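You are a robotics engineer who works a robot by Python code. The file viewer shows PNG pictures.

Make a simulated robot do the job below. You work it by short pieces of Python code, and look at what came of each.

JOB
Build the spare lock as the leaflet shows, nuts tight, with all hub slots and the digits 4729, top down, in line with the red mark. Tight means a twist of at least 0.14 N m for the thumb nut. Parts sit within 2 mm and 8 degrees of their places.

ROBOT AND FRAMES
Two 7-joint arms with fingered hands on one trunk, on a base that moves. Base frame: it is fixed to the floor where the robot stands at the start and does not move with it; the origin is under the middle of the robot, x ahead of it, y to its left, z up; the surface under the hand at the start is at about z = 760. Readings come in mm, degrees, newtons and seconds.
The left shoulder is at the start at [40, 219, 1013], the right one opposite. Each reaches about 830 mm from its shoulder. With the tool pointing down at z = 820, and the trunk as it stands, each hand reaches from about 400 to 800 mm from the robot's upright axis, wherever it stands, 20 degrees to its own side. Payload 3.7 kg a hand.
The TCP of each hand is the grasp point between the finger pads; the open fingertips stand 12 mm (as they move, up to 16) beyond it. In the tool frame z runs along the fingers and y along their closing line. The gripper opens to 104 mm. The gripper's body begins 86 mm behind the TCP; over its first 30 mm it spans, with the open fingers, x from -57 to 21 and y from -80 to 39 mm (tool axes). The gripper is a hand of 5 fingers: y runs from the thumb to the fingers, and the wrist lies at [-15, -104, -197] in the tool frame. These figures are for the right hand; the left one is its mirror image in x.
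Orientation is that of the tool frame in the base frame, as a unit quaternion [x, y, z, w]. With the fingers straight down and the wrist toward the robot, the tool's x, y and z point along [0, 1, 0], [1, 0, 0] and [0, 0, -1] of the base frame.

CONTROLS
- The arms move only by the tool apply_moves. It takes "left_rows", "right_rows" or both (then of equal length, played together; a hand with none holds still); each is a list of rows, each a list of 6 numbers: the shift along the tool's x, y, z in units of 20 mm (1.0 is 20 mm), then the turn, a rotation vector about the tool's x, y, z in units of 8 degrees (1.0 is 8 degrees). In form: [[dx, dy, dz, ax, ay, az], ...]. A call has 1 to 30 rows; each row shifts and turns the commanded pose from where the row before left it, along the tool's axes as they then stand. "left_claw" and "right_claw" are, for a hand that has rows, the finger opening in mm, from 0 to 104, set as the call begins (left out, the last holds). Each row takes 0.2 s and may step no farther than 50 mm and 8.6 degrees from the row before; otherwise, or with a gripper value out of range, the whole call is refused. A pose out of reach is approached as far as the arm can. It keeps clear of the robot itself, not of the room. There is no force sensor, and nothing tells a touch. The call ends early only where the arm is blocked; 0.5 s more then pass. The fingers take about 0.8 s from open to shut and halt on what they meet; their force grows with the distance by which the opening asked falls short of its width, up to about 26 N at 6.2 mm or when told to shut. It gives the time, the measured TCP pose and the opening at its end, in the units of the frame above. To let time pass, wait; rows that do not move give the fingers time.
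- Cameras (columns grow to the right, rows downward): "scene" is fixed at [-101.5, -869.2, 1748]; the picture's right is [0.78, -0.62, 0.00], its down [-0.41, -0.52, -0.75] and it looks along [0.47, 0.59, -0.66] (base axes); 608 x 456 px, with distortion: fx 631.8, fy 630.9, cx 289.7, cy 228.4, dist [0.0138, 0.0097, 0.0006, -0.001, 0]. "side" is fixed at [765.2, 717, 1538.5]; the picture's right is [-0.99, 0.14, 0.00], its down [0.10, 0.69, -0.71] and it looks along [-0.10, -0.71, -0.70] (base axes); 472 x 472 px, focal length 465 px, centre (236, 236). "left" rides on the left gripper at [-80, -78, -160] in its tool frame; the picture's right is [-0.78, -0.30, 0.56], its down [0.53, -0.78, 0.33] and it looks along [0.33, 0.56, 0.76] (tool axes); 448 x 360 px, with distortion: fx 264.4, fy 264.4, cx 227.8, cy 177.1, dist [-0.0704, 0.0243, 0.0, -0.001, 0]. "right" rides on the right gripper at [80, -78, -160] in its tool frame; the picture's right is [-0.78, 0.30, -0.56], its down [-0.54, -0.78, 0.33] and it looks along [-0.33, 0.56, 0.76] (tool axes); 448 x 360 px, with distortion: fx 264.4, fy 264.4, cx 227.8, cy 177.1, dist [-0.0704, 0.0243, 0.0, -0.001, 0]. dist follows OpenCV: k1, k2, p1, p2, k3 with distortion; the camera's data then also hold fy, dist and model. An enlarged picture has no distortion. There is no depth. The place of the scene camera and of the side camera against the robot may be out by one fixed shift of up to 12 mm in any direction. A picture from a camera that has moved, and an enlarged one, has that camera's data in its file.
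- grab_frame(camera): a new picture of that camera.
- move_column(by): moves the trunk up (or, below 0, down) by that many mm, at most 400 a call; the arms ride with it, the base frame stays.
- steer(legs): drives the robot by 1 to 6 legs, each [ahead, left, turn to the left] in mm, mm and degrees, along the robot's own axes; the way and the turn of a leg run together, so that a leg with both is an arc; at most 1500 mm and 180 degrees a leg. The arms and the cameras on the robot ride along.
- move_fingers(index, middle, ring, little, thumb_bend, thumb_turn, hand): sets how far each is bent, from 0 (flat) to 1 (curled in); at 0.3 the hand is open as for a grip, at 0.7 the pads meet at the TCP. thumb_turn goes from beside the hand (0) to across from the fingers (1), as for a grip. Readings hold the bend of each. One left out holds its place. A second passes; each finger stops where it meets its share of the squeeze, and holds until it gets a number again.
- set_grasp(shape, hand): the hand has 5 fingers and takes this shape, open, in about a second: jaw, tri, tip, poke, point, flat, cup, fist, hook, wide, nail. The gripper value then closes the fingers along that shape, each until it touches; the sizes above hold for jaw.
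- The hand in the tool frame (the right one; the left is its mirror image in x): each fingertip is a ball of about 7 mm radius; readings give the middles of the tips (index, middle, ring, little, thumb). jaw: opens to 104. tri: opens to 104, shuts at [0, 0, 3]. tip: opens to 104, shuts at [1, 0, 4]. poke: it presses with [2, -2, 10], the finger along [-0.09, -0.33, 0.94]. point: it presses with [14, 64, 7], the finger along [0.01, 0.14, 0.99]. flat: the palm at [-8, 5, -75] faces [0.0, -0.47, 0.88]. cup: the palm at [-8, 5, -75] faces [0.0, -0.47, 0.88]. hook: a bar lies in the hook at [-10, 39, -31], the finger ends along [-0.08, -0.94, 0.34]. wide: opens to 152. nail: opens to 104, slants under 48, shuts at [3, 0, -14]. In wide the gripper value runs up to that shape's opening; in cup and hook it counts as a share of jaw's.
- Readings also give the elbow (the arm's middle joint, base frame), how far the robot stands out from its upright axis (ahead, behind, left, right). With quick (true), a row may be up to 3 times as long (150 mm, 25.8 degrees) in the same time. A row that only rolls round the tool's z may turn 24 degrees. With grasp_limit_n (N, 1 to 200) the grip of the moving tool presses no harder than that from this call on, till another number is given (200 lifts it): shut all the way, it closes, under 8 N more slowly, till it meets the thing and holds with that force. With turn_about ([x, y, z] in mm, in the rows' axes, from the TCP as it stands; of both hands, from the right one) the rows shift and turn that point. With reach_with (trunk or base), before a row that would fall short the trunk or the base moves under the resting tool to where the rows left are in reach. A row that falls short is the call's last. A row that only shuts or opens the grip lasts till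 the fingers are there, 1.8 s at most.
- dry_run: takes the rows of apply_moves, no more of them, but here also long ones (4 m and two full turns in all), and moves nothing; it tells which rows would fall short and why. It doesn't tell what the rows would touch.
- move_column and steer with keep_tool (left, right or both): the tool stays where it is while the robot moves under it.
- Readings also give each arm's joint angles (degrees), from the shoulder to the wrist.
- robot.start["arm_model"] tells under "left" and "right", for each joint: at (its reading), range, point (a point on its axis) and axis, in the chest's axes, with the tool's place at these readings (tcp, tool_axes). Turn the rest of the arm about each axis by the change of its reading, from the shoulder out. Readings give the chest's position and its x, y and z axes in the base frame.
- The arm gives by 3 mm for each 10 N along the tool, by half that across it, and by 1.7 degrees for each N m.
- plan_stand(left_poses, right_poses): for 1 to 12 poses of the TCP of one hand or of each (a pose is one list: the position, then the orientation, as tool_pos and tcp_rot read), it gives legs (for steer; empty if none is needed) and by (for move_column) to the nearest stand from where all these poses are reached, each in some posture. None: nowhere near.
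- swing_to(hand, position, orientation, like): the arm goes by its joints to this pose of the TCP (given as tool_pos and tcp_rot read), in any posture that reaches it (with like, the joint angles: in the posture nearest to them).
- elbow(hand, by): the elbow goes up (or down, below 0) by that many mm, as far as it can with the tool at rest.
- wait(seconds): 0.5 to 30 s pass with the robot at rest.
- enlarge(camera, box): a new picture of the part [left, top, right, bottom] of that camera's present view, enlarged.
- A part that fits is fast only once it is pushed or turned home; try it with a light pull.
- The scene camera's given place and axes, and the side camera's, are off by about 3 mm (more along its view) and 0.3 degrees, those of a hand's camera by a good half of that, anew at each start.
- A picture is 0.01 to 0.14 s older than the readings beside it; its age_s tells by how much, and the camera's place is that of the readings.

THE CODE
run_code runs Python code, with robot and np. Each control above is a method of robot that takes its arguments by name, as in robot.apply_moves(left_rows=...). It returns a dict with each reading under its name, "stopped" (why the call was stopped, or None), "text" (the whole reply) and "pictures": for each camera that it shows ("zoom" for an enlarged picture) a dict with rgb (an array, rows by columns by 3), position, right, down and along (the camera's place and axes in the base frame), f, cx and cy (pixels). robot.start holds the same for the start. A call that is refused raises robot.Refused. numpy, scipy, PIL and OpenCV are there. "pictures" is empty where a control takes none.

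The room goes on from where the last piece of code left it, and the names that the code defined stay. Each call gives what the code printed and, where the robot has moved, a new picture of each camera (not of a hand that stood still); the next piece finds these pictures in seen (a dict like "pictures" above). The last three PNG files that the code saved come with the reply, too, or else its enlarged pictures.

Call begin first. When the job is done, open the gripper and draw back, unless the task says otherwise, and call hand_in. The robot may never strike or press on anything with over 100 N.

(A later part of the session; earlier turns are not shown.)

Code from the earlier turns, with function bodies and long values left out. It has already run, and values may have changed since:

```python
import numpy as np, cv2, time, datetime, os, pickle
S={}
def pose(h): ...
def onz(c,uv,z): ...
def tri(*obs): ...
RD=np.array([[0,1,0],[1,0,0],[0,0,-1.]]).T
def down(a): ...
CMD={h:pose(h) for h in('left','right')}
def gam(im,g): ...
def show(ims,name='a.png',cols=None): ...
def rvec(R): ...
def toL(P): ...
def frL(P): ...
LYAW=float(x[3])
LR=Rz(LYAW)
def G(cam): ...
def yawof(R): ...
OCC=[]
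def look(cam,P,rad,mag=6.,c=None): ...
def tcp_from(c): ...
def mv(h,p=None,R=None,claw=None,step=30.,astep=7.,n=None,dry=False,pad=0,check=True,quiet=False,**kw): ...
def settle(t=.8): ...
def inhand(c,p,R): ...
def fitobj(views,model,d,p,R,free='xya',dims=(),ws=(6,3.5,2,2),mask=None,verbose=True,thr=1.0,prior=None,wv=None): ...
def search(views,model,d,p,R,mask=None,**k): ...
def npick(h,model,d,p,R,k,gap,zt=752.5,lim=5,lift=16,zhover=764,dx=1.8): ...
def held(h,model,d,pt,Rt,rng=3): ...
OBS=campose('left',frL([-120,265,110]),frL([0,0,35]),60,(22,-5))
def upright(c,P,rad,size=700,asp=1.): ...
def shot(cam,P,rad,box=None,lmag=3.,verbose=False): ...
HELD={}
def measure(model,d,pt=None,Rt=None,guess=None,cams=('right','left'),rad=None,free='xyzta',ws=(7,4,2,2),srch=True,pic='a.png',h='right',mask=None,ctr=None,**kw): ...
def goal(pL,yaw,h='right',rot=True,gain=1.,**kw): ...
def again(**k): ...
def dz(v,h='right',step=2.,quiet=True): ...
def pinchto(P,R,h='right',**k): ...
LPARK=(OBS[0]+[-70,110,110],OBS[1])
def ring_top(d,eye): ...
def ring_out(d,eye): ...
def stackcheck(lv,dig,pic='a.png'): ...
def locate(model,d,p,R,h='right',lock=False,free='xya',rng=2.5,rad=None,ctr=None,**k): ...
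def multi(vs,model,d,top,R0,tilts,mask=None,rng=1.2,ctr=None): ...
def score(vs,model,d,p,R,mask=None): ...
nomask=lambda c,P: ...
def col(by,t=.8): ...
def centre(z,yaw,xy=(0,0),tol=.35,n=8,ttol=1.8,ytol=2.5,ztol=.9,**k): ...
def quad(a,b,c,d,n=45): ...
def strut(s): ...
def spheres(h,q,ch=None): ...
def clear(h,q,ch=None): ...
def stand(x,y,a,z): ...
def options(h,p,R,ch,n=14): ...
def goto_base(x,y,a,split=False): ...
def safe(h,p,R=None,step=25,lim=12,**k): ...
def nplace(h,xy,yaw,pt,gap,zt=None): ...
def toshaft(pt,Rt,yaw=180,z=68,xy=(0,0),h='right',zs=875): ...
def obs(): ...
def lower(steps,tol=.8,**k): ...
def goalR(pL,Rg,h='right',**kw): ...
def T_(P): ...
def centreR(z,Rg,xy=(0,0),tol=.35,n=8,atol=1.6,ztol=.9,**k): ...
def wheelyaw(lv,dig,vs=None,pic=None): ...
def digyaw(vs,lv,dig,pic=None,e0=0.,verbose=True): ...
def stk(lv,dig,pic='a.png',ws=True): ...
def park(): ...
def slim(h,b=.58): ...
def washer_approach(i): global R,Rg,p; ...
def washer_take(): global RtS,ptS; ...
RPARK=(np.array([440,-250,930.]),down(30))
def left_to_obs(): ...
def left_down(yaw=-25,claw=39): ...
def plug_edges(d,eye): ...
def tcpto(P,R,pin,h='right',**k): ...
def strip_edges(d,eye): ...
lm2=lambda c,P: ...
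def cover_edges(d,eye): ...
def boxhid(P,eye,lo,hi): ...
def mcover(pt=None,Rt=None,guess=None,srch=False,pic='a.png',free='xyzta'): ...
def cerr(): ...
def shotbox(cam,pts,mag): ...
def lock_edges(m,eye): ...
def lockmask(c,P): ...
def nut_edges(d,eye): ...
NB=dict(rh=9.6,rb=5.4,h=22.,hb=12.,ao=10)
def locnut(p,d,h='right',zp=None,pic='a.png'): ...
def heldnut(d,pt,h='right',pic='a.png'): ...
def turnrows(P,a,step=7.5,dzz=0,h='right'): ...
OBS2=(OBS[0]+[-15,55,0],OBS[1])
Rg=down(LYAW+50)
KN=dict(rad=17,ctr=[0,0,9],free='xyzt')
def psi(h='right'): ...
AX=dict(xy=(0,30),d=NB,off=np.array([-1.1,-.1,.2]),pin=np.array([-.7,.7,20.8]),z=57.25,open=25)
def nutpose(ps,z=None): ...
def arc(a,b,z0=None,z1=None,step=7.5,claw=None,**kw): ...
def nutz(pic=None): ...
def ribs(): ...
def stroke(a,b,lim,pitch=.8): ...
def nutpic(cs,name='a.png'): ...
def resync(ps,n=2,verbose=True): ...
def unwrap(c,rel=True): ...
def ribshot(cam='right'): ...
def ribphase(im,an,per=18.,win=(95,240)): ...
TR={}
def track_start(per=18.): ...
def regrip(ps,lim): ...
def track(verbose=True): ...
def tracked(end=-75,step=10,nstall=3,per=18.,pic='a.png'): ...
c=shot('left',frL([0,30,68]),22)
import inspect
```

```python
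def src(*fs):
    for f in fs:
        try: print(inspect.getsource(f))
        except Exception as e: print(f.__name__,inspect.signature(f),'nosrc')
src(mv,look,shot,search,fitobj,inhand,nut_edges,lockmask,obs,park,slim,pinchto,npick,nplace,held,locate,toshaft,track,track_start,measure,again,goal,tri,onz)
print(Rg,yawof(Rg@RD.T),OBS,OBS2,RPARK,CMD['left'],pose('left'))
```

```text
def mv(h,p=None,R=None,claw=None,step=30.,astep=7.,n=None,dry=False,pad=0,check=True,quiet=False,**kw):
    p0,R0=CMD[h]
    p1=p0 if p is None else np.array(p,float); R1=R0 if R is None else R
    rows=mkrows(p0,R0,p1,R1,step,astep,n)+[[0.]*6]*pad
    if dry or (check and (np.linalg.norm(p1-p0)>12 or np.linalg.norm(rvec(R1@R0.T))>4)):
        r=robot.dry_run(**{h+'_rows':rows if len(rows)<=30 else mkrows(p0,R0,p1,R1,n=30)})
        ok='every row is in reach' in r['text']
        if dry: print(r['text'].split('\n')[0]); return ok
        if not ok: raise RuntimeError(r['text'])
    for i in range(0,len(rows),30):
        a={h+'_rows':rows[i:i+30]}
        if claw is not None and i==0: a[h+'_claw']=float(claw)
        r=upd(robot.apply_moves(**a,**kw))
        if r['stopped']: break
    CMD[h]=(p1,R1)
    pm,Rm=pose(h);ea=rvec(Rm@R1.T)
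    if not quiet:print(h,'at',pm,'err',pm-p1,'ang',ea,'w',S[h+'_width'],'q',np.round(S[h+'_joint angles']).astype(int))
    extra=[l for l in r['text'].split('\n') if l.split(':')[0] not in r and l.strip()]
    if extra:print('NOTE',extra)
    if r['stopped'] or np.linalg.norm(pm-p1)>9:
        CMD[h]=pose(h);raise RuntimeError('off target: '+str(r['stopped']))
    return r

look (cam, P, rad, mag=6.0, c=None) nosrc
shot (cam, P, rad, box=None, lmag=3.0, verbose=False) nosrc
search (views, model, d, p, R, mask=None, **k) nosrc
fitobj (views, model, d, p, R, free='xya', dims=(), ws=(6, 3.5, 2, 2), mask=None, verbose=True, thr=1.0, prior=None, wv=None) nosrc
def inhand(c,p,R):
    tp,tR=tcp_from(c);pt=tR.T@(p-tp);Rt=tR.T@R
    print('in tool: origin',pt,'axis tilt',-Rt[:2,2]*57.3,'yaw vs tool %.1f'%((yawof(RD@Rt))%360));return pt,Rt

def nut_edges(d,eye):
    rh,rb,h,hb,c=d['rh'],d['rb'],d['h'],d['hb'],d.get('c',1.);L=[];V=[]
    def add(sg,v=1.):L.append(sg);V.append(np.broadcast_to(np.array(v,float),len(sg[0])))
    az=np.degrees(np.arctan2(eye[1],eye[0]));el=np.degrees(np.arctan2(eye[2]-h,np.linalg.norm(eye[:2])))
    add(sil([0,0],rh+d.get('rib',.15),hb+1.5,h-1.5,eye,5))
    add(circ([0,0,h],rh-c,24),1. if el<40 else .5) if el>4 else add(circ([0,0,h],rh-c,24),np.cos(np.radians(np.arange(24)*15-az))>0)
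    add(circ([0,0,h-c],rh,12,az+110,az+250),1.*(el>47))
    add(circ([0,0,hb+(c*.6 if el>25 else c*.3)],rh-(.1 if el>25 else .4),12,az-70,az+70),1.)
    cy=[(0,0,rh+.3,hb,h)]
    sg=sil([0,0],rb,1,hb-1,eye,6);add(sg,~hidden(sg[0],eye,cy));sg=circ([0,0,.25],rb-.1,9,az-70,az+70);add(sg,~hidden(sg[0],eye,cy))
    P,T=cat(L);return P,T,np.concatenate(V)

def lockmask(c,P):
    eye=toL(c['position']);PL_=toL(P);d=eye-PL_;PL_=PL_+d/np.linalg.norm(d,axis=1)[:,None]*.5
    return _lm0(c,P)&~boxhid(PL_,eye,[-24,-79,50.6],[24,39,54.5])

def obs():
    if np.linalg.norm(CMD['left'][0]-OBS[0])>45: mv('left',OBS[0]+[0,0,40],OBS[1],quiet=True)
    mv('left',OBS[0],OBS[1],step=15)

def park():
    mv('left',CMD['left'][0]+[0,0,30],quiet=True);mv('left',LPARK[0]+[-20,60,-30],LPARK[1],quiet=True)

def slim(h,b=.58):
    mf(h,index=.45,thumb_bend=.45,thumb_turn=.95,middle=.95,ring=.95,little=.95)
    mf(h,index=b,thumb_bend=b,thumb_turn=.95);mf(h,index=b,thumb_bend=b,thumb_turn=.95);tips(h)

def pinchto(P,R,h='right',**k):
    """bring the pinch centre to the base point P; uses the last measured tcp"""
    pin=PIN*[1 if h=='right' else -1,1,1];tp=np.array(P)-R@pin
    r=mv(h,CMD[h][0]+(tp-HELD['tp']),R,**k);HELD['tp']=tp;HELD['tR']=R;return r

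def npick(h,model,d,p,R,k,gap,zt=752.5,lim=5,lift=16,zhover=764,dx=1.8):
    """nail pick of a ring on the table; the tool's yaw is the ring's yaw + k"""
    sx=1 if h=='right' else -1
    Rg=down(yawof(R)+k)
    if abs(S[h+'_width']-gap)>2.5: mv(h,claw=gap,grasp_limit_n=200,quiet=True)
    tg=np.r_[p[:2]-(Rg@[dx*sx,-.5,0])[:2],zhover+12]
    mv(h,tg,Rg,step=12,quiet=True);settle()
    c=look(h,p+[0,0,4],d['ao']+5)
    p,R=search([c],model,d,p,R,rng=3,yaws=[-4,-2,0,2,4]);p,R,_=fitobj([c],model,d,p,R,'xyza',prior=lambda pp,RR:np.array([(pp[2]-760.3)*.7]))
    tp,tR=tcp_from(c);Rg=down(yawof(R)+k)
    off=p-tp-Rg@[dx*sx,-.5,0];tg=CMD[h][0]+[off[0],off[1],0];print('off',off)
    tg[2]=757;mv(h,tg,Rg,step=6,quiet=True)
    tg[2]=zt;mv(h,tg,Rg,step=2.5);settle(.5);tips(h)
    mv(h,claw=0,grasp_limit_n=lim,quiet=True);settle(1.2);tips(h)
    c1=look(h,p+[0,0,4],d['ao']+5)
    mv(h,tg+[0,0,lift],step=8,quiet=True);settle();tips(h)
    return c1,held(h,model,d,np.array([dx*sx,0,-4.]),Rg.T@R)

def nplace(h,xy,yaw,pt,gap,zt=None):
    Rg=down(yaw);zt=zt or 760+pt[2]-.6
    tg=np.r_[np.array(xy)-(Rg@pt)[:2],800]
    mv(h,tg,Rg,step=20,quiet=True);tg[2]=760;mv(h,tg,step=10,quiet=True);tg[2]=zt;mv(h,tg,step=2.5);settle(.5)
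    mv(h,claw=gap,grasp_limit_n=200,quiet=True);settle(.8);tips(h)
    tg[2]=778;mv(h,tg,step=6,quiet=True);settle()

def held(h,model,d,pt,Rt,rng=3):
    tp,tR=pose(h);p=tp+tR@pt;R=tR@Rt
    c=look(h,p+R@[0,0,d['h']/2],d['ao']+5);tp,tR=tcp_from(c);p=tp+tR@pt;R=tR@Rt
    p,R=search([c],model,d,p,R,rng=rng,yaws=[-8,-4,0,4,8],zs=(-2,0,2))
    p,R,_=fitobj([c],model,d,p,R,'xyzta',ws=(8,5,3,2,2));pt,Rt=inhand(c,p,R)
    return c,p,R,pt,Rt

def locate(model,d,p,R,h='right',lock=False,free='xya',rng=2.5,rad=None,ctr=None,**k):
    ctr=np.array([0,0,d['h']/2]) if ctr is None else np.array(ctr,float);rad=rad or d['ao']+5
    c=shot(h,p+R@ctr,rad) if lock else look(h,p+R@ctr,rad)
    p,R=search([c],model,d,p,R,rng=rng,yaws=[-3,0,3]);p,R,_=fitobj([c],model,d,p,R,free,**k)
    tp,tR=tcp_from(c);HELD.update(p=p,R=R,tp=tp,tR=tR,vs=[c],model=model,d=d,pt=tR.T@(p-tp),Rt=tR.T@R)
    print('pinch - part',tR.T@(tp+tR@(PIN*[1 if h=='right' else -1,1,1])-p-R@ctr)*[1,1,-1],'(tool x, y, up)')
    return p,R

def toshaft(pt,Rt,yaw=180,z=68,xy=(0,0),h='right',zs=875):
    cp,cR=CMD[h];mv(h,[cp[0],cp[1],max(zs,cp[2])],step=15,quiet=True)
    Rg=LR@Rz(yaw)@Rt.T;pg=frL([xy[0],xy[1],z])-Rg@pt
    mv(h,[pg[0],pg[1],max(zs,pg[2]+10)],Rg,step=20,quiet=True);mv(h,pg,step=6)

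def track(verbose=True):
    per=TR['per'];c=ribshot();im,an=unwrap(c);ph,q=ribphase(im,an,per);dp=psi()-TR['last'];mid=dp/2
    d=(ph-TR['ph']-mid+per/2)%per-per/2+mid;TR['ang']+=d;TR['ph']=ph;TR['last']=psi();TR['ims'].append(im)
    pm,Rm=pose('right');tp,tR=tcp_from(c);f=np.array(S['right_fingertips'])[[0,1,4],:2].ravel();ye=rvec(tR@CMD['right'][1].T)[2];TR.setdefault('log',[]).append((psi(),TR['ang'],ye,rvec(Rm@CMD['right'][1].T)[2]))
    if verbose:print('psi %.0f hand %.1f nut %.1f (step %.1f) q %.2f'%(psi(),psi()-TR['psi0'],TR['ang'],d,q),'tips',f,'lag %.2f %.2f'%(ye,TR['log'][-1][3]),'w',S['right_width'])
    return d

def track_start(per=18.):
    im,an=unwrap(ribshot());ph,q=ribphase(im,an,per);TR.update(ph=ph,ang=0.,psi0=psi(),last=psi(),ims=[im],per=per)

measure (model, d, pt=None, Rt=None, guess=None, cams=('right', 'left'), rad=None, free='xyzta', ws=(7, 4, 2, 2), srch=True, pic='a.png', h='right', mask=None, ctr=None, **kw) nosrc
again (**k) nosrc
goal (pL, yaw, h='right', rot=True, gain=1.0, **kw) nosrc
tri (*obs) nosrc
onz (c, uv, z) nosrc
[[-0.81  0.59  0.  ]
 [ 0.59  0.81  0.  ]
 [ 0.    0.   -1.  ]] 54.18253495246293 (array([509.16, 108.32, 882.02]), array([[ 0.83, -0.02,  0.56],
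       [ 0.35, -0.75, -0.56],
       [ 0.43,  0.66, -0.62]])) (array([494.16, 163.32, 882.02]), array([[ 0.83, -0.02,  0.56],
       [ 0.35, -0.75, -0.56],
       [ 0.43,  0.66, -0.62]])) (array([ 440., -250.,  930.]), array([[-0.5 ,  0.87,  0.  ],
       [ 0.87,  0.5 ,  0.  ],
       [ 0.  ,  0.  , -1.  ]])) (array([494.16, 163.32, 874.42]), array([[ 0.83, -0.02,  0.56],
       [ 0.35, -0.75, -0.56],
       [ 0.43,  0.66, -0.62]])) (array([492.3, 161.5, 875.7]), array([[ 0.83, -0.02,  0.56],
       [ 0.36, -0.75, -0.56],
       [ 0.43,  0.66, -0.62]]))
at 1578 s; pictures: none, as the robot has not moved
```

```python
OCC.append((0,30,9.9,66.5,76.6));OCC.append((0,30,5.6,54,66.5))
c=seen['right'];pn=onz(c,(32,187),780);print(pn,LPARK)
park();print(pose('left')[0])
Rg=down(54)
mv('right',[pn[0],pn[1],890],Rg,claw=27,step=25)
mv('right',[pn[0],pn[1],815],step=20);settle(.8)
pn=locnut(np.r_[pn[:2],760],NB,zp=760);print(pn)
```

```text
[428.95 124.5  780.  ] (array([439.16, 218.32, 992.02]), array([[ 0.83, -0.02,  0.56],
       [ 0.35, -0.75, -0.56],
       [ 0.43,  0.66, -0.62]]))
[415.6 276.1 963.4]
right at [427.4 123.8 889. ] err [-1.55 -0.7  -1.  ] ang [-0.44  0.14 -0.  ] w 27.7 q [109  12 -97 100  84 -55  42]
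right at [428.2 124.6 815.2] err [-0.75  0.1   0.2 ] ang [-0.4   0.25 -0.  ] w 27.7 q [ 102   11 -102  102   72  -50   48]
p [427.43 122.49 760.13] yaw 0.0 tilt [0. 0.] {} med 0.12 n [15] in 1.00 sd [0.35 0.08 0.7 ]
head centre in tool [-1.83 -2.2  37.38]
[427.43 122.49 760.13]
at 1584 s; pictures: scene, right, left, side, a.png
```

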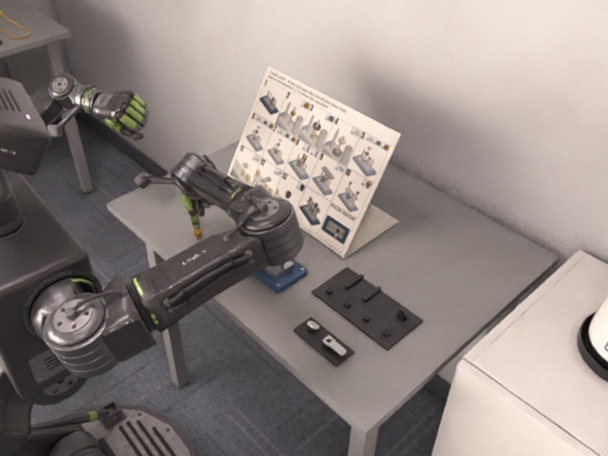

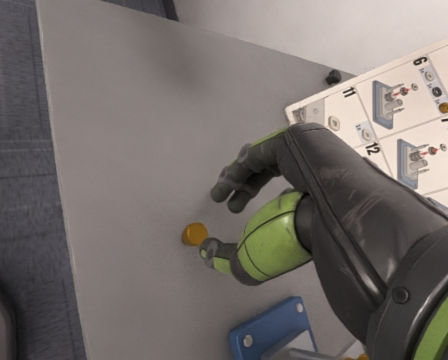

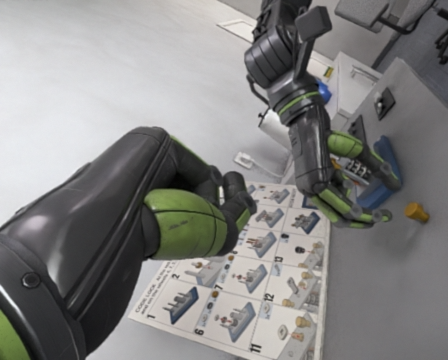

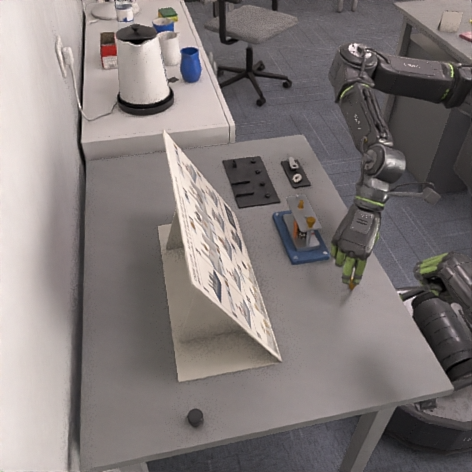

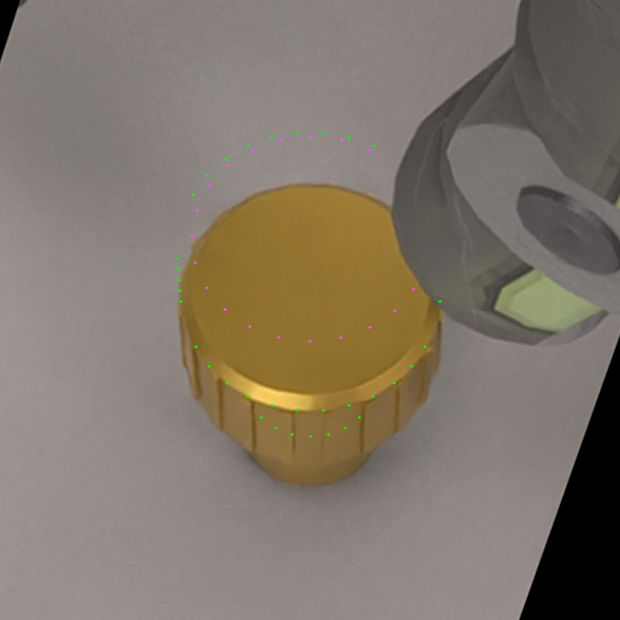

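```python
c=HELD['vs'][0];d_=c['position']-pn;d_[2]=0;d_/=np.linalg.norm(d_)
pn=locnut(pn+5*d_,NB,zp=760);print(pn)
```

```text
p [423.58 121.89 759.22] yaw 0.0 tilt [0. 0.] {} med 0.26 n [52] in 0.91 sd [0.2  0.04 0.38]
head centre in tool [ 0.93 -4.93 38.3 ]
[423.58 121.89 759.22]
at 1584 s; pictures: a.png
```

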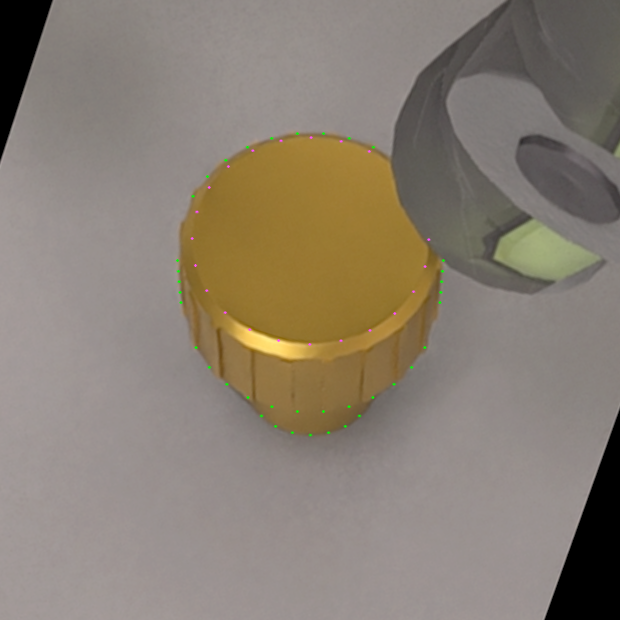

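```python
tcpto(pn+[0,0,17.4+16],Rg,[0,0,3.8],step=8);settle(.8)
pn=locnut(pn,NB,zp=760,pic=None)
tcpto(pn+[0,0,17.4],Rg,[-.7,.7,3.8],step=4);settle(.8)
pn=locnut(pn,NB,zp=760);print(S['right_fingertips'])
```

```text
right at [424.  120.6 796. ] err [-1.18 -0.23 -0.55] ang [-0.22  0.07 -0.  ] w 27.7 q [ 101   12 -105  103   69  -48   50]
p [424.27 120.94 759.63] yaw 0.0 tilt [0. 0.] {} med 0.37 n [52] in 0.77 sd [0.21 0.05 0.37]
head centre in tool [ 0.21  0.22 19.07]
right at [422.6 120.  781.3] err [-1.5  -0.89 -0.  ] ang [-0.4   0.25 -0.  ] w 27.7 q [  99   11 -106  103   66  -48   51]
p [424.1  121.76 758.67] yaw 0.0 tilt [0. 0.] {} med 0.34 n [64] in 0.84 sd [0.19 0.04 0.29]
head centre in tool [-0.8   1.78  4.98]
[[8.6, 19.8, 4.1], [-9.3, 21.4, 3.6], [-25.4, -7.2, -55.4], [-36.0, -8.8, -61.9], [-0.3, -20.9, 2.7]]
at 1588 s; pictures: scene, right, side, a.png
```

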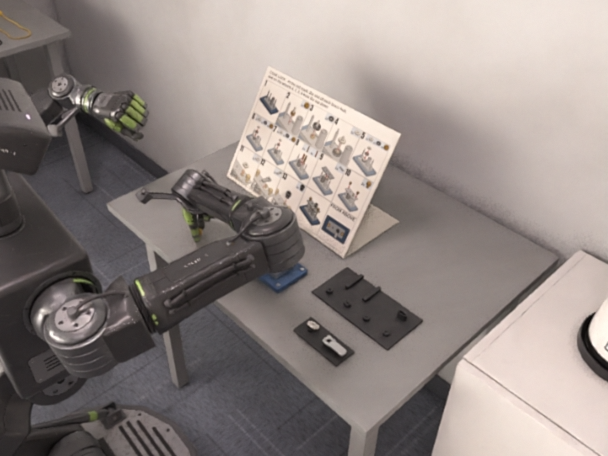

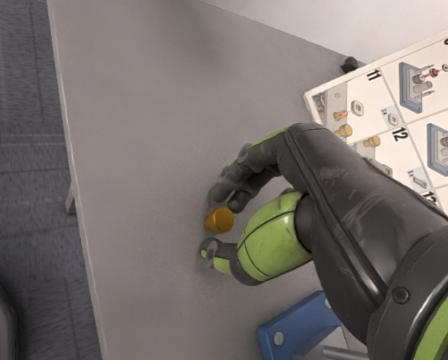

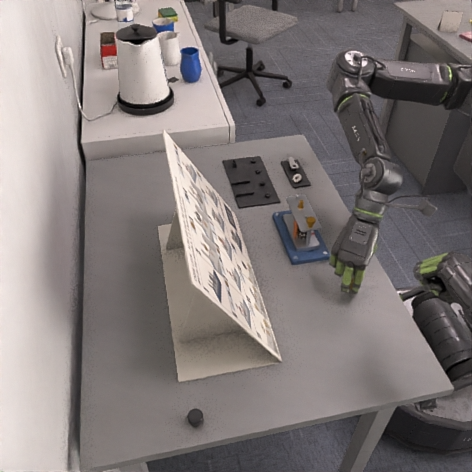

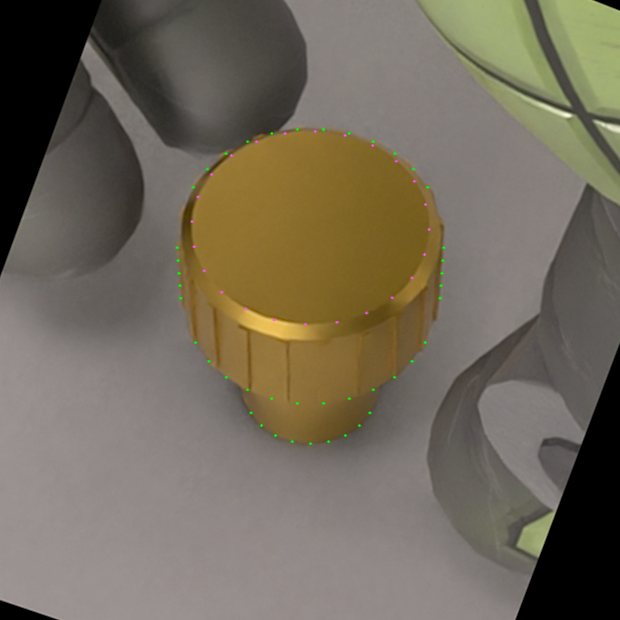

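```python
mv('right',claw=0,grasp_limit_n=10);settle(1.2);print(S['right_fingertips'],S['right_width'])
col(20)
pt,Rt=heldnut(NB,np.array([-1,1,21.]));print(S['right_fingertips'])
```

```text
right at [422.5 119.9 781.7] err [-1.6  -0.99  0.4 ] ang [-0.26  0.32 -0.  ] w 10.8 q [  99   11 -106  103   67  -48   51]
[[7.2, 12.6, 4.1], [-9.4, 12.5, 3.4], [-24.9, -6.1, -65.0], [-36.2, -6.6, -70.1], [0.1, -14.1, 3.5]] 12.3
col 20 chest [4.2, 4.1, 1031.4]
[np.float64(0.74), np.float64(0.74), np.float64(0.74), np.float64(0.74), np.float64(0.74)]
in tool: origin [ 0.01  0.03 21.35] axis tilt [ 1.4  -0.61] yaw vs tool 306.0
[[9.2, 11.9, 3.1], [-9.4, 12.5, 3.4], [-25.4, -4.1, -65.8], [-36.9, -5.4, -71.1], [-1.0, -13.8, 3.3]]
at 1592 s; pictures: scene, right, left, side, a.png
```

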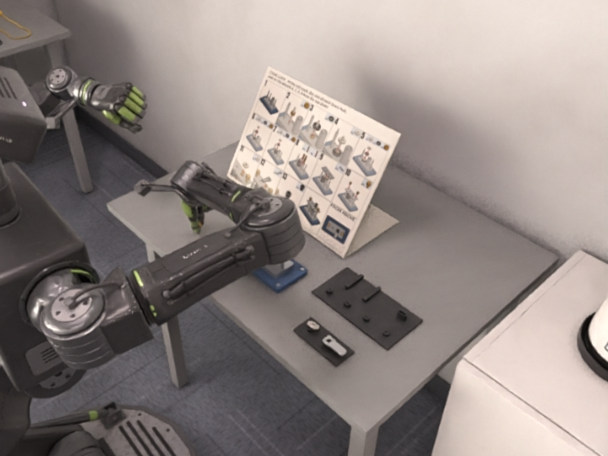

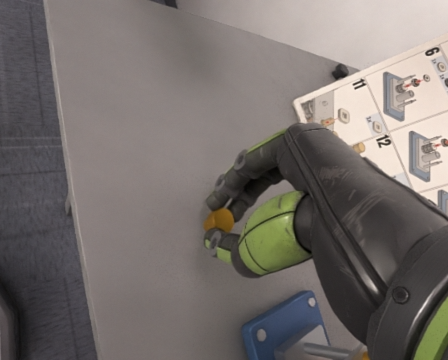

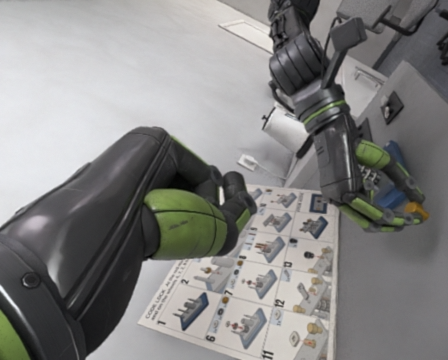

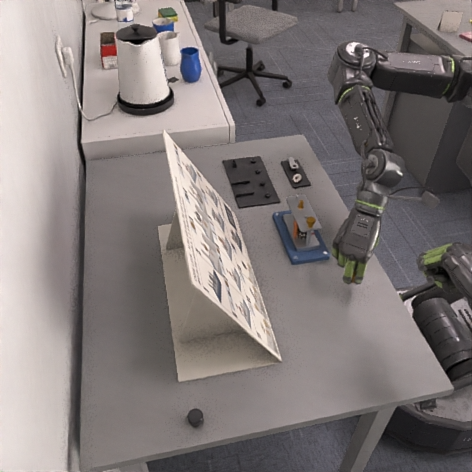

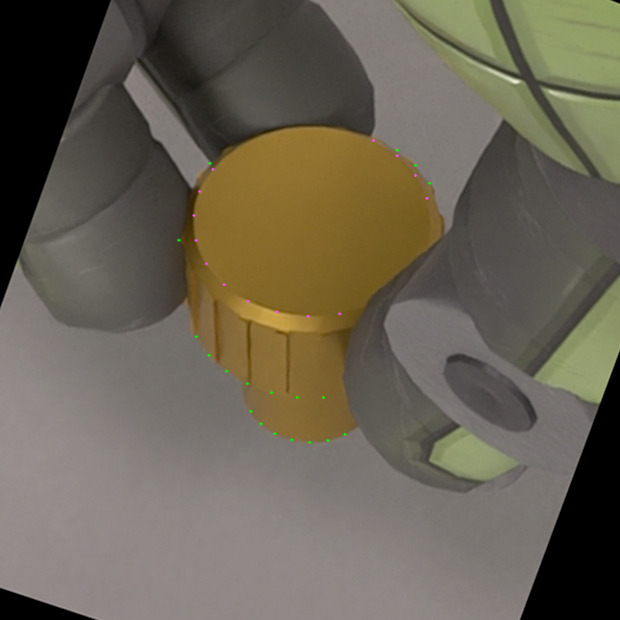

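```python
mv('right',[CMD['right'][0][0],CMD['right'][0][1],915],step=20,quiet=True)
Rg=down(LYAW+45);pg=frL([0,-70,74])-Rg@pt
mv('right',[pg[0],pg[1],915],Rg,step=25,quiet=True);mv('right',pg,step=10)
obs();settle(.8)
measure(nut_edges,NB,pt,Rt,**KN)
```

```text
right at [499.4 -98.7 876.2] err [-0.59 -1.68 -2.58] ang [ 0.01  0.36 -0.04] w 10.3 q [104  46 -99 106  92 -52  13]
left at [506.4 107.2 883.6] err [-2.76 -1.12  1.58] ang [-0.1   0.08 -0.08] w 0.0 q [ 34  49 -32 109 112 -36 -74]
LOCK pos [ -0.3  -70.65  71.82] yaw 347.1 tilt [1.09 0.25] | tool [-0.81  0.5  22.6 ] | tcp-cmd [-1.04 -0.49 -0.93]
at 1601 s; pictures: scene, right, left, side, a.png
```

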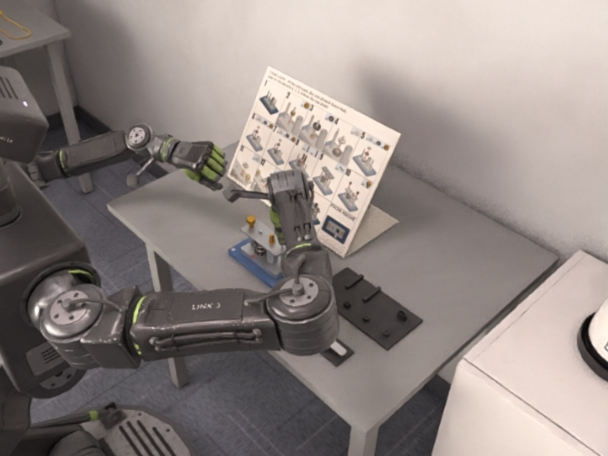

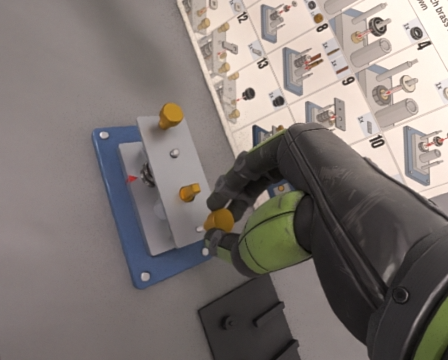

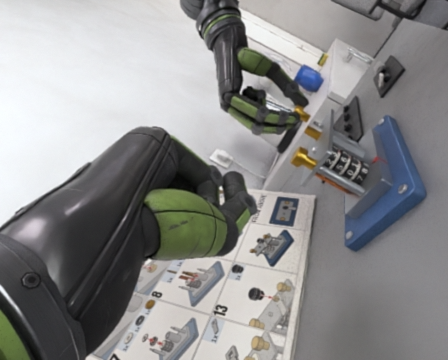

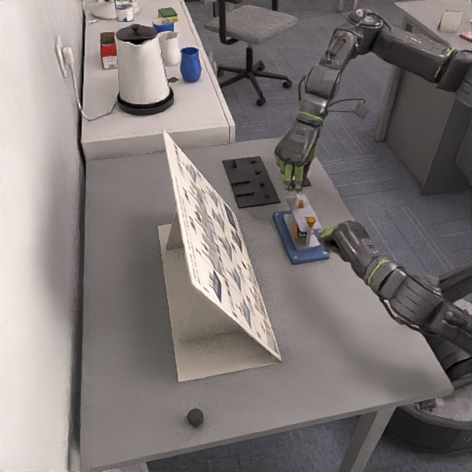

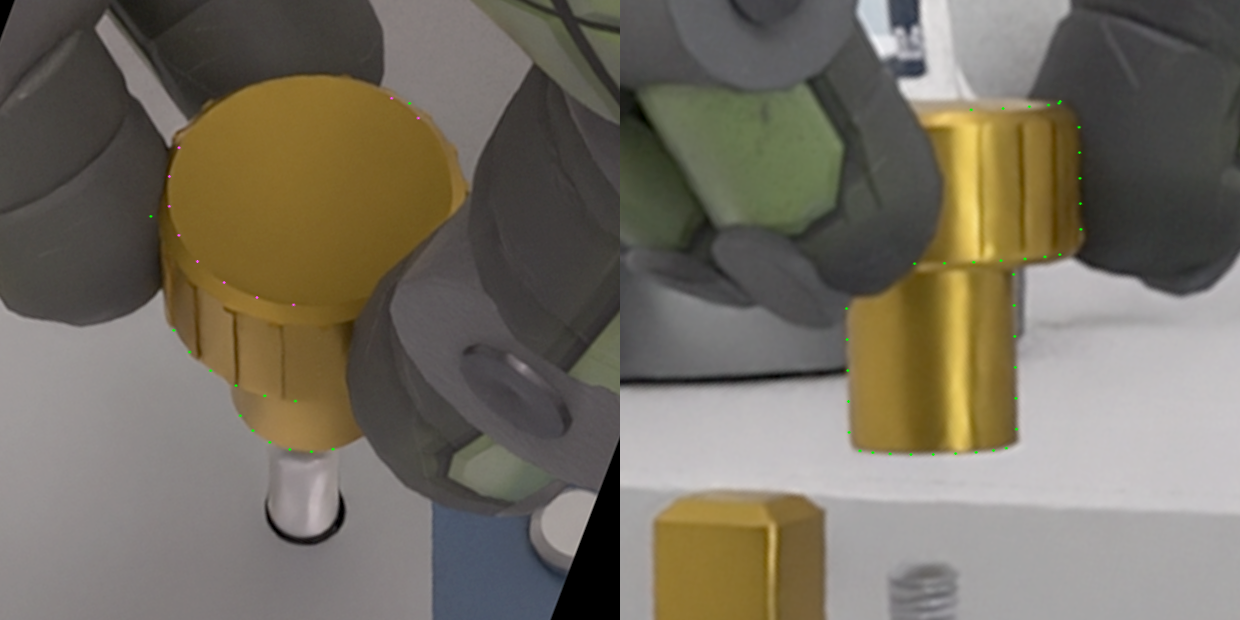

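```python
yw=yawof(LR.T@HELD['R'])
print(centre(67.5,yw,xy=(0,-70),tol=.5,ttol=1.5,ytol=20,**KN))
print(centre(65.3,yw,xy=(0,-70),tol=.3,ttol=1.5,ytol=20,**KN))
```

```text
LOCK pos [ -0.43 -70.18  68.08] yaw 347.1 tilt [ 0.91 -1.32] | tool [-0.24  0.29 22.51] | tcp-cmd [-0.79 -0.68 -0.44]
LOCK pos [ -0.45 -70.73  67.6 ] yaw 347.1 tilt [0.3 0.4] | tool [-0.38  0.25 22.51] | tcp-cmd [-1.17 -1.2  -0.34]
LOCK pos [ -0.26 -69.87  67.41] yaw 347.1 tilt [0.31 0.27] | tool [-0.36  0.29 22.55] | tcp-cmd [-1.31 -0.87 -0.4 ]
True
LOCK pos [  0.05 -70.59  65.86] yaw 347.1 tilt [0.28 0.36] | tool [-0.36  0.23 22.47] | tcp-cmd [-1.07 -1.46  0.09]
LOCK pos [  0.04 -70.52  65.86] yaw 347.1 tilt [0.24 0.3 ] | tool [-0.34  0.24 22.47] | tcp-cmd [-1.03 -1.78  0.66]
LOCK pos [  0.23 -69.75  64.63] yaw 347.1 tilt [0.35 0.63] | tool [-0.38  0.12 22.41] | tcp-cmd [-0.78 -1.21 -0.07]
LOCK pos [ -0.21 -69.54  65.56] yaw 347.1 tilt [0.2 0.3] | tool [-0.32  0.28 22.52] | tcp-cmd [-1.19 -1.02  0.29]
LOCK pos [  0.29 -69.54  65.23] yaw 347.1 tilt [0.39 0.57] | tool [-0.36  0.17 22.52] | tcp-cmd [-0.79 -0.58  0.22]
LOCK pos [  0.36 -69.51  65.21] yaw 347.1 tilt [0.31 0.42] | tool [-0.37  0.22 22.49] | tcp-cmd [-0.6  -0.29  0.11]
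LOCK pos [ -0.12 -70.84  65.06] yaw 347.1 tilt [0.29 0.52] | tool [-0.32  0.13 22.4 ] | tcp-cmd [-0.66 -1.27 -0.22]
LOCK pos [  0.26 -70.    64.78] yaw 347.1 tilt [0.24 0.44] | tool [-0.4   0.29 22.65] | tcp-cmd [-0.56 -1.02 -0.5 ]
True
at 1615 s; pictures: scene, right, side, a.png
```

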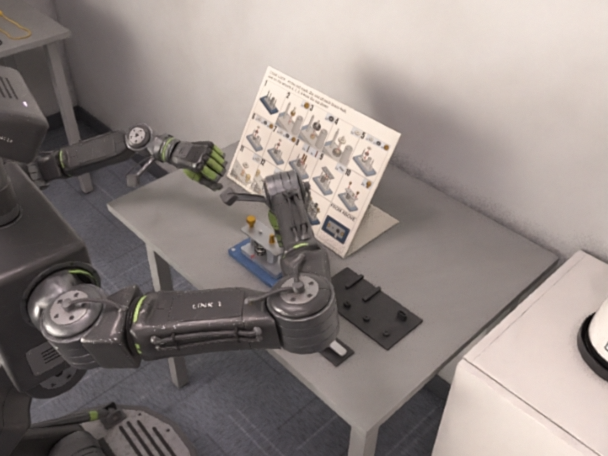

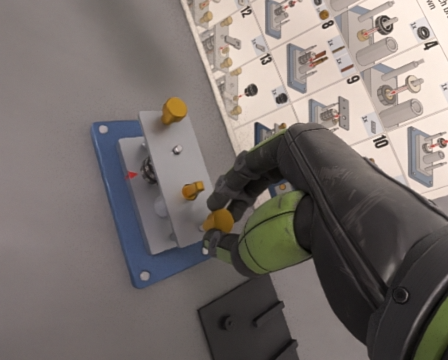

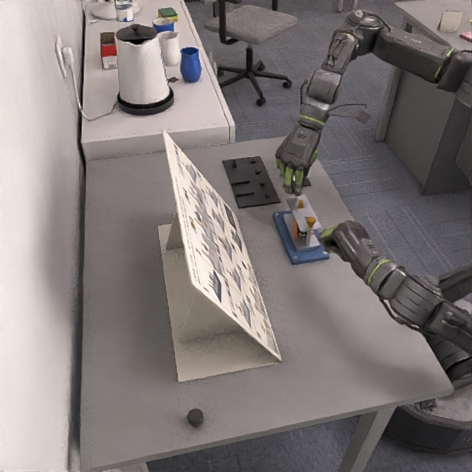

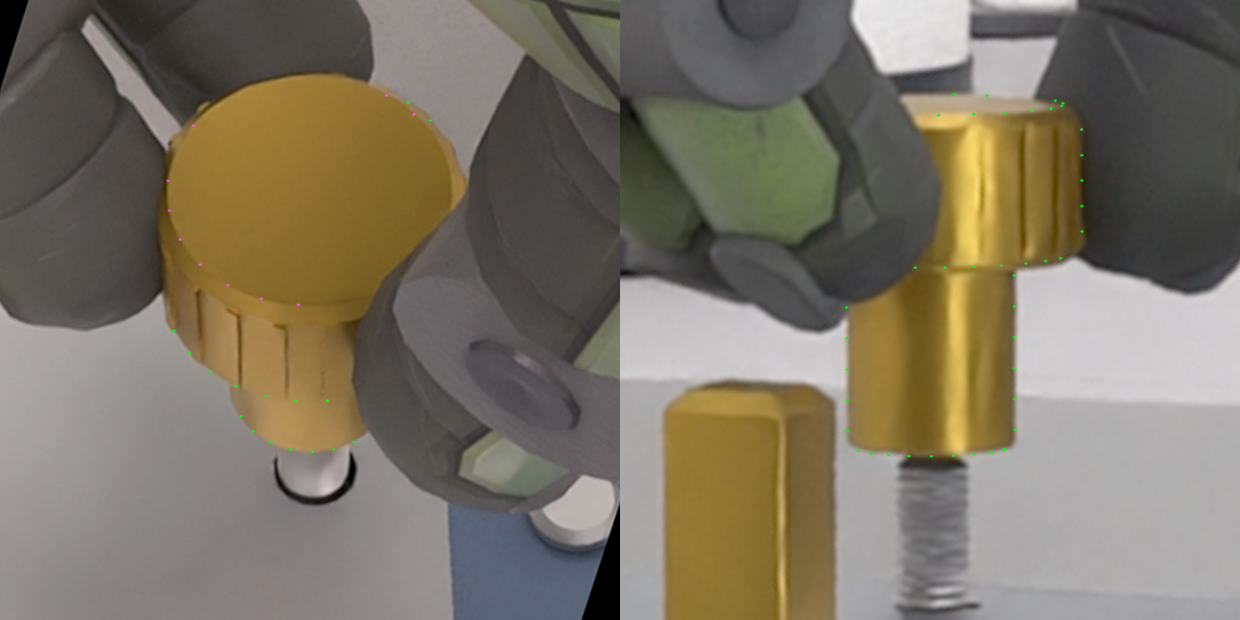

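```python
print(lower([1.6,1.6,1.6,1.5,1.2],**KN));print(S['right_fingertips'])
```

```text
col -1.6 chest [5.7, 1.8, 1031.8]
LOCK pos [ -0.09 -70.46  63.62] yaw 347.1 tilt [0.32 0.56] | tool [-0.32  0.1  22.32] | tcp-cmd [-0.69 -1.43 -0.38]
col -1.6 chest [3.0, 2.5, 1028.4]
LOCK pos [  0.64 -70.15  61.85] yaw 347.1 tilt [-0.6  -0.11] | tool [-0.64  0.64 22.69] | tcp-cmd [-0.58 -1.26 -0.19]
col -1.6 chest [3.0, 2.5, 1028.4]
LOCK pos [  0.12 -70.03  60.59] yaw 347.1 tilt [-0.75  0.6 ] | tool [-0.56  0.62 22.78] | tcp-cmd [-1.04 -1.2   0.24]
col -1.5 chest [3.9, 2.2, 1027.1]
LOCK pos [ -0.17 -70.29  59.32] yaw 347.1 tilt [1.31 1.57] | tool [-0.35  0.19 22.76] | tcp-cmd [-0.89 -1.31  0.46]
col -1.2 chest [4.1, 2.2, 1027.0]
LOCK pos [ -0.21 -70.37  58.26] yaw 347.1 tilt [0.   0.75] | tool [-0.48  0.23 22.36] | tcp-cmd [-1.02 -1.34  0.2 ]
True
[[8.1, 11.8, 2.6], [-9.4, 12.5, 3.4], [-25.4, -4.1, -65.8], [-36.9, -5.4, -71.1], [-0.6, -14.5, 3.4]]
at 1623 s; pictures: scene, right, left, side, a.png
```

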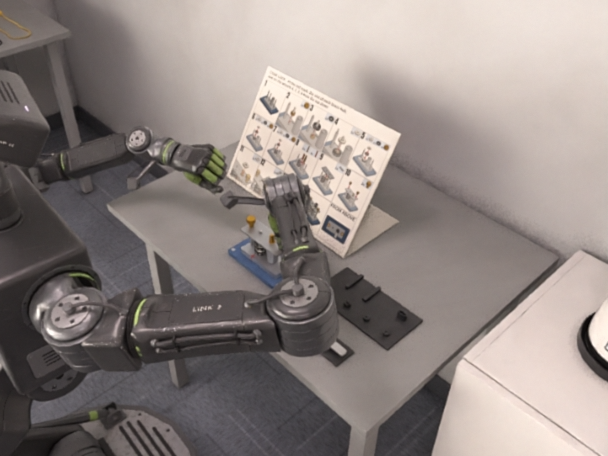

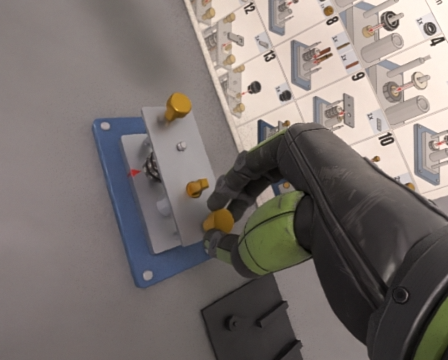

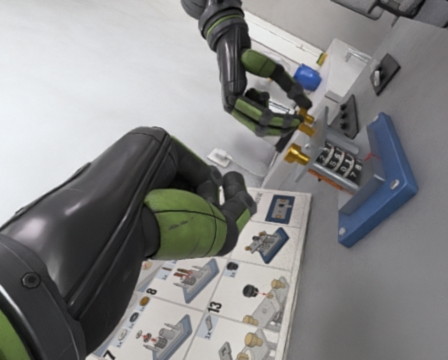

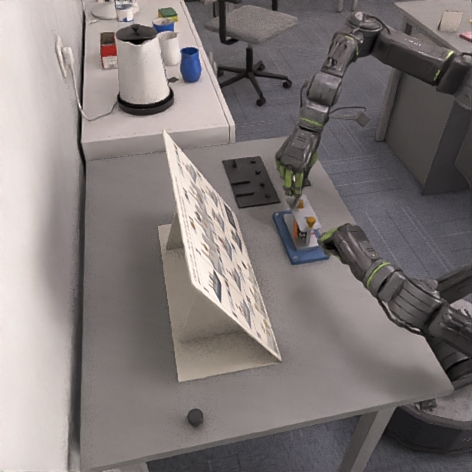

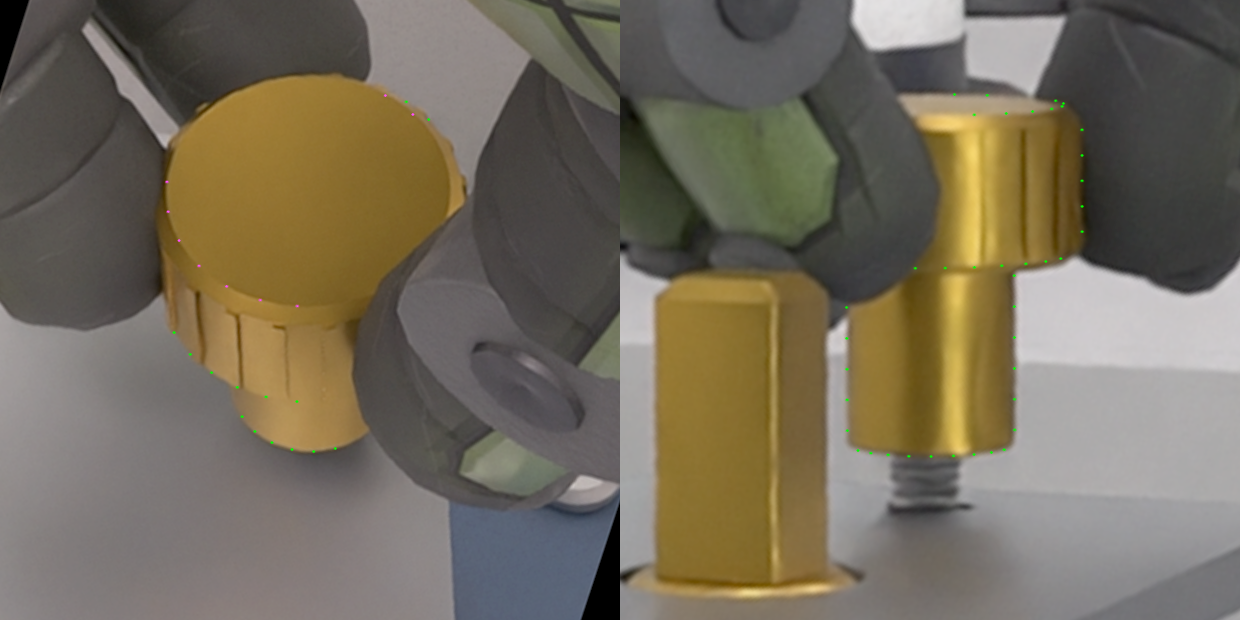

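```python
print(lower([.9],**KN))
AX.update(xy=(0,-70),d=NB,pin=np.array([-.5,.4,22.]),z=toL(HELD['p'])[2],open=24)
AX['off']=HELD['tp']-CMD['right'][0];print(AX['off'],psi(),nutpose(psi())[0]-CMD['right'][0])
AX['off']=AX['off']+(nutpose(psi())[0]-CMD['right'][0]);print(AX['off'])
arc(psi(),20,step=4);settle(.8);print(nutz())
c=shot('left',frL([0,-70,80]),40);im=upright(c,frL([0,-70,80]),40,800);show(im,'b.png')
```

```text
col -0.9 chest [4.0, 2.2, 1027.0]
LOCK pos [  0.2  -70.34  57.37] yaw 347.1 tilt [0.07 0.49] | tool [-0.49  0.15 22.27] | tcp-cmd [-0.55 -1.22  0.12]
True
[-0.55 -1.22  0.12] 44.969461927085234 [-0.11 -0.36 -0.26]
[-0.67 -1.59 -0.14]
57.323396672344295
at 1628 s; pictures: scene, right, side, a.png, b.png
```

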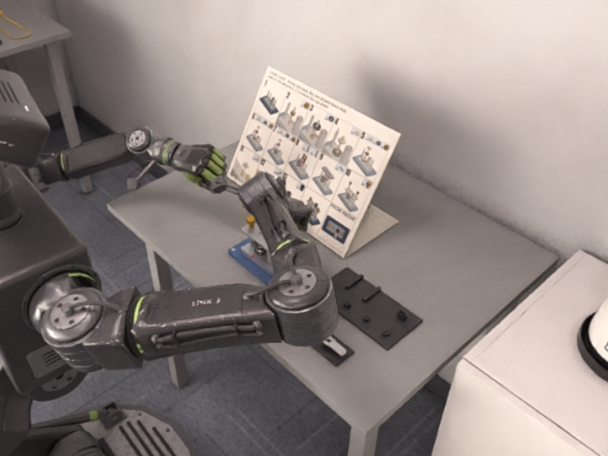

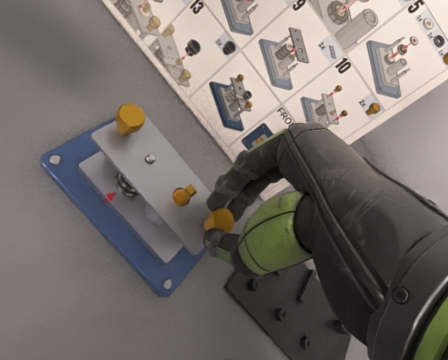

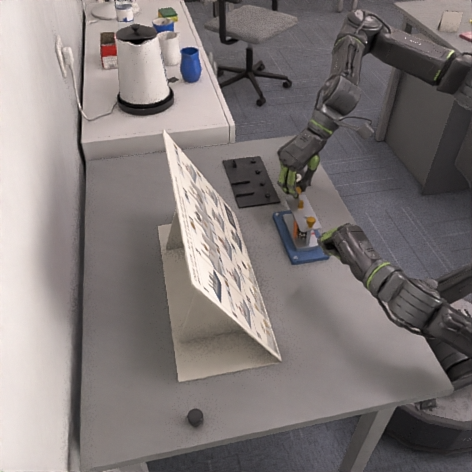

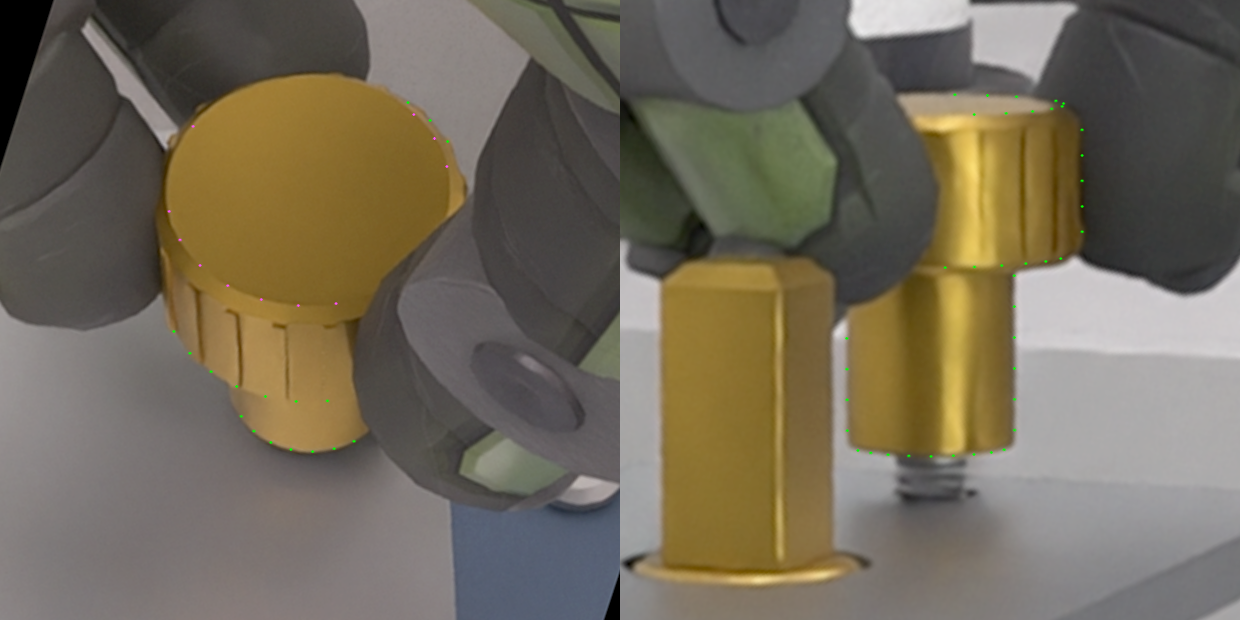

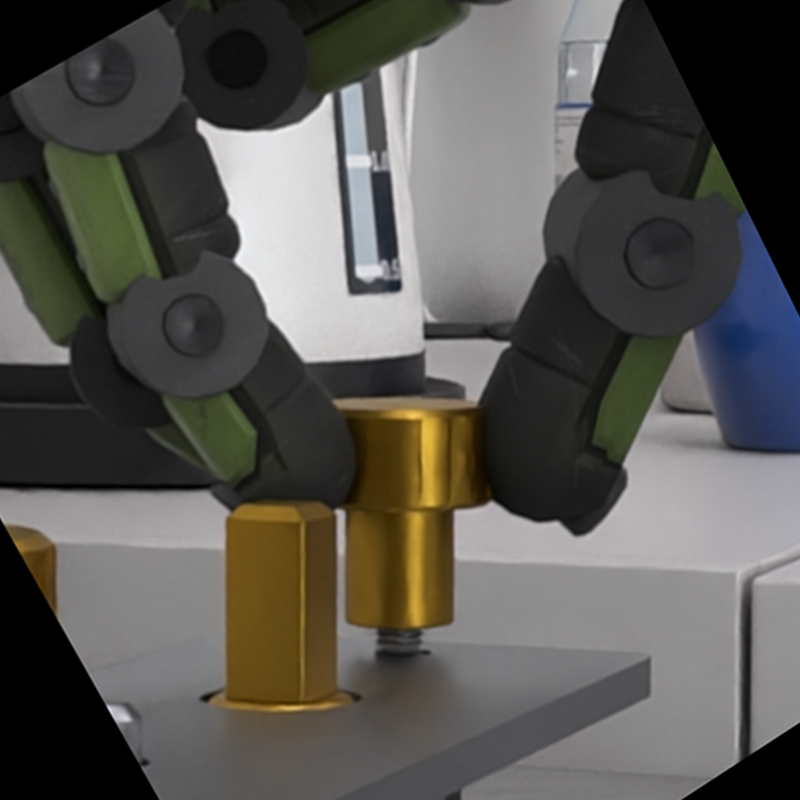

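```python
def back(a,lim,up=8):
    mv('right',claw=AX['open'],grasp_limit_n=200,quiet=True);settle(.6)
    p_=psi();z=AX['z'];arc(p_,p_,z,z+up/2);arc(p_,p_,z+up/2,z+up);arc(p_,a,z+up,z+up,step=8);arc(a,a,z+up,z+up/2);arc(a,a,z+up/2,z)
    resync(a,3,False);mv('right',claw=0,grasp_limit_n=lim,quiet=True);settle(1.)
def fwd(b,pitch=.8):
    a=psi();z0=AX['z'];f0=np.array(S['right_fingertips'])[[0,1,4]]
    arc(a,b,z0,z0-pitch*(a-b)/360,step=7);settle(.6);f1=np.array(S['right_fingertips'])[[0,1,4]]
    pm,Rm=pose('right');z=nutz('a.png');print('z %.2f -> %.2f'%(z0,z),'w',S['right_width'],'tip shift',(f1-f0).round(1).tolist(),'yaw err %.2f'%rvec(Rm@CMD['right'][1].T)[2],'pos err',pm-CMD['right'][0])
fwd(-55)
AX['pin']=np.array([-.6,.5,21.6])
mv('right',claw=AX['open'],grasp_limit_n=200,quiet=True);settle(.8);print(nutz('b.png'),S['right_fingertips'])
```

```text
z 57.32 -> 57.24 w 12.5 tip shift [[-1.3, -0.9, 0.9], [-1.7, 0.8, -0.7], [0.0, 0.0, 0.0]] yaw err -0.03 pos err [ 0.1  -1.72 -0.33]
57.306177630581026 [[9.0, 19.5, 4.0], [-9.3, 20.1, 3.5], [-24.6, -6.8, -55.0], [-36.1, -8.4, -61.6], [0.7, -19.5, 2.5]]
at 1634 s; pictures: scene, right, side, a.png, b.png
```

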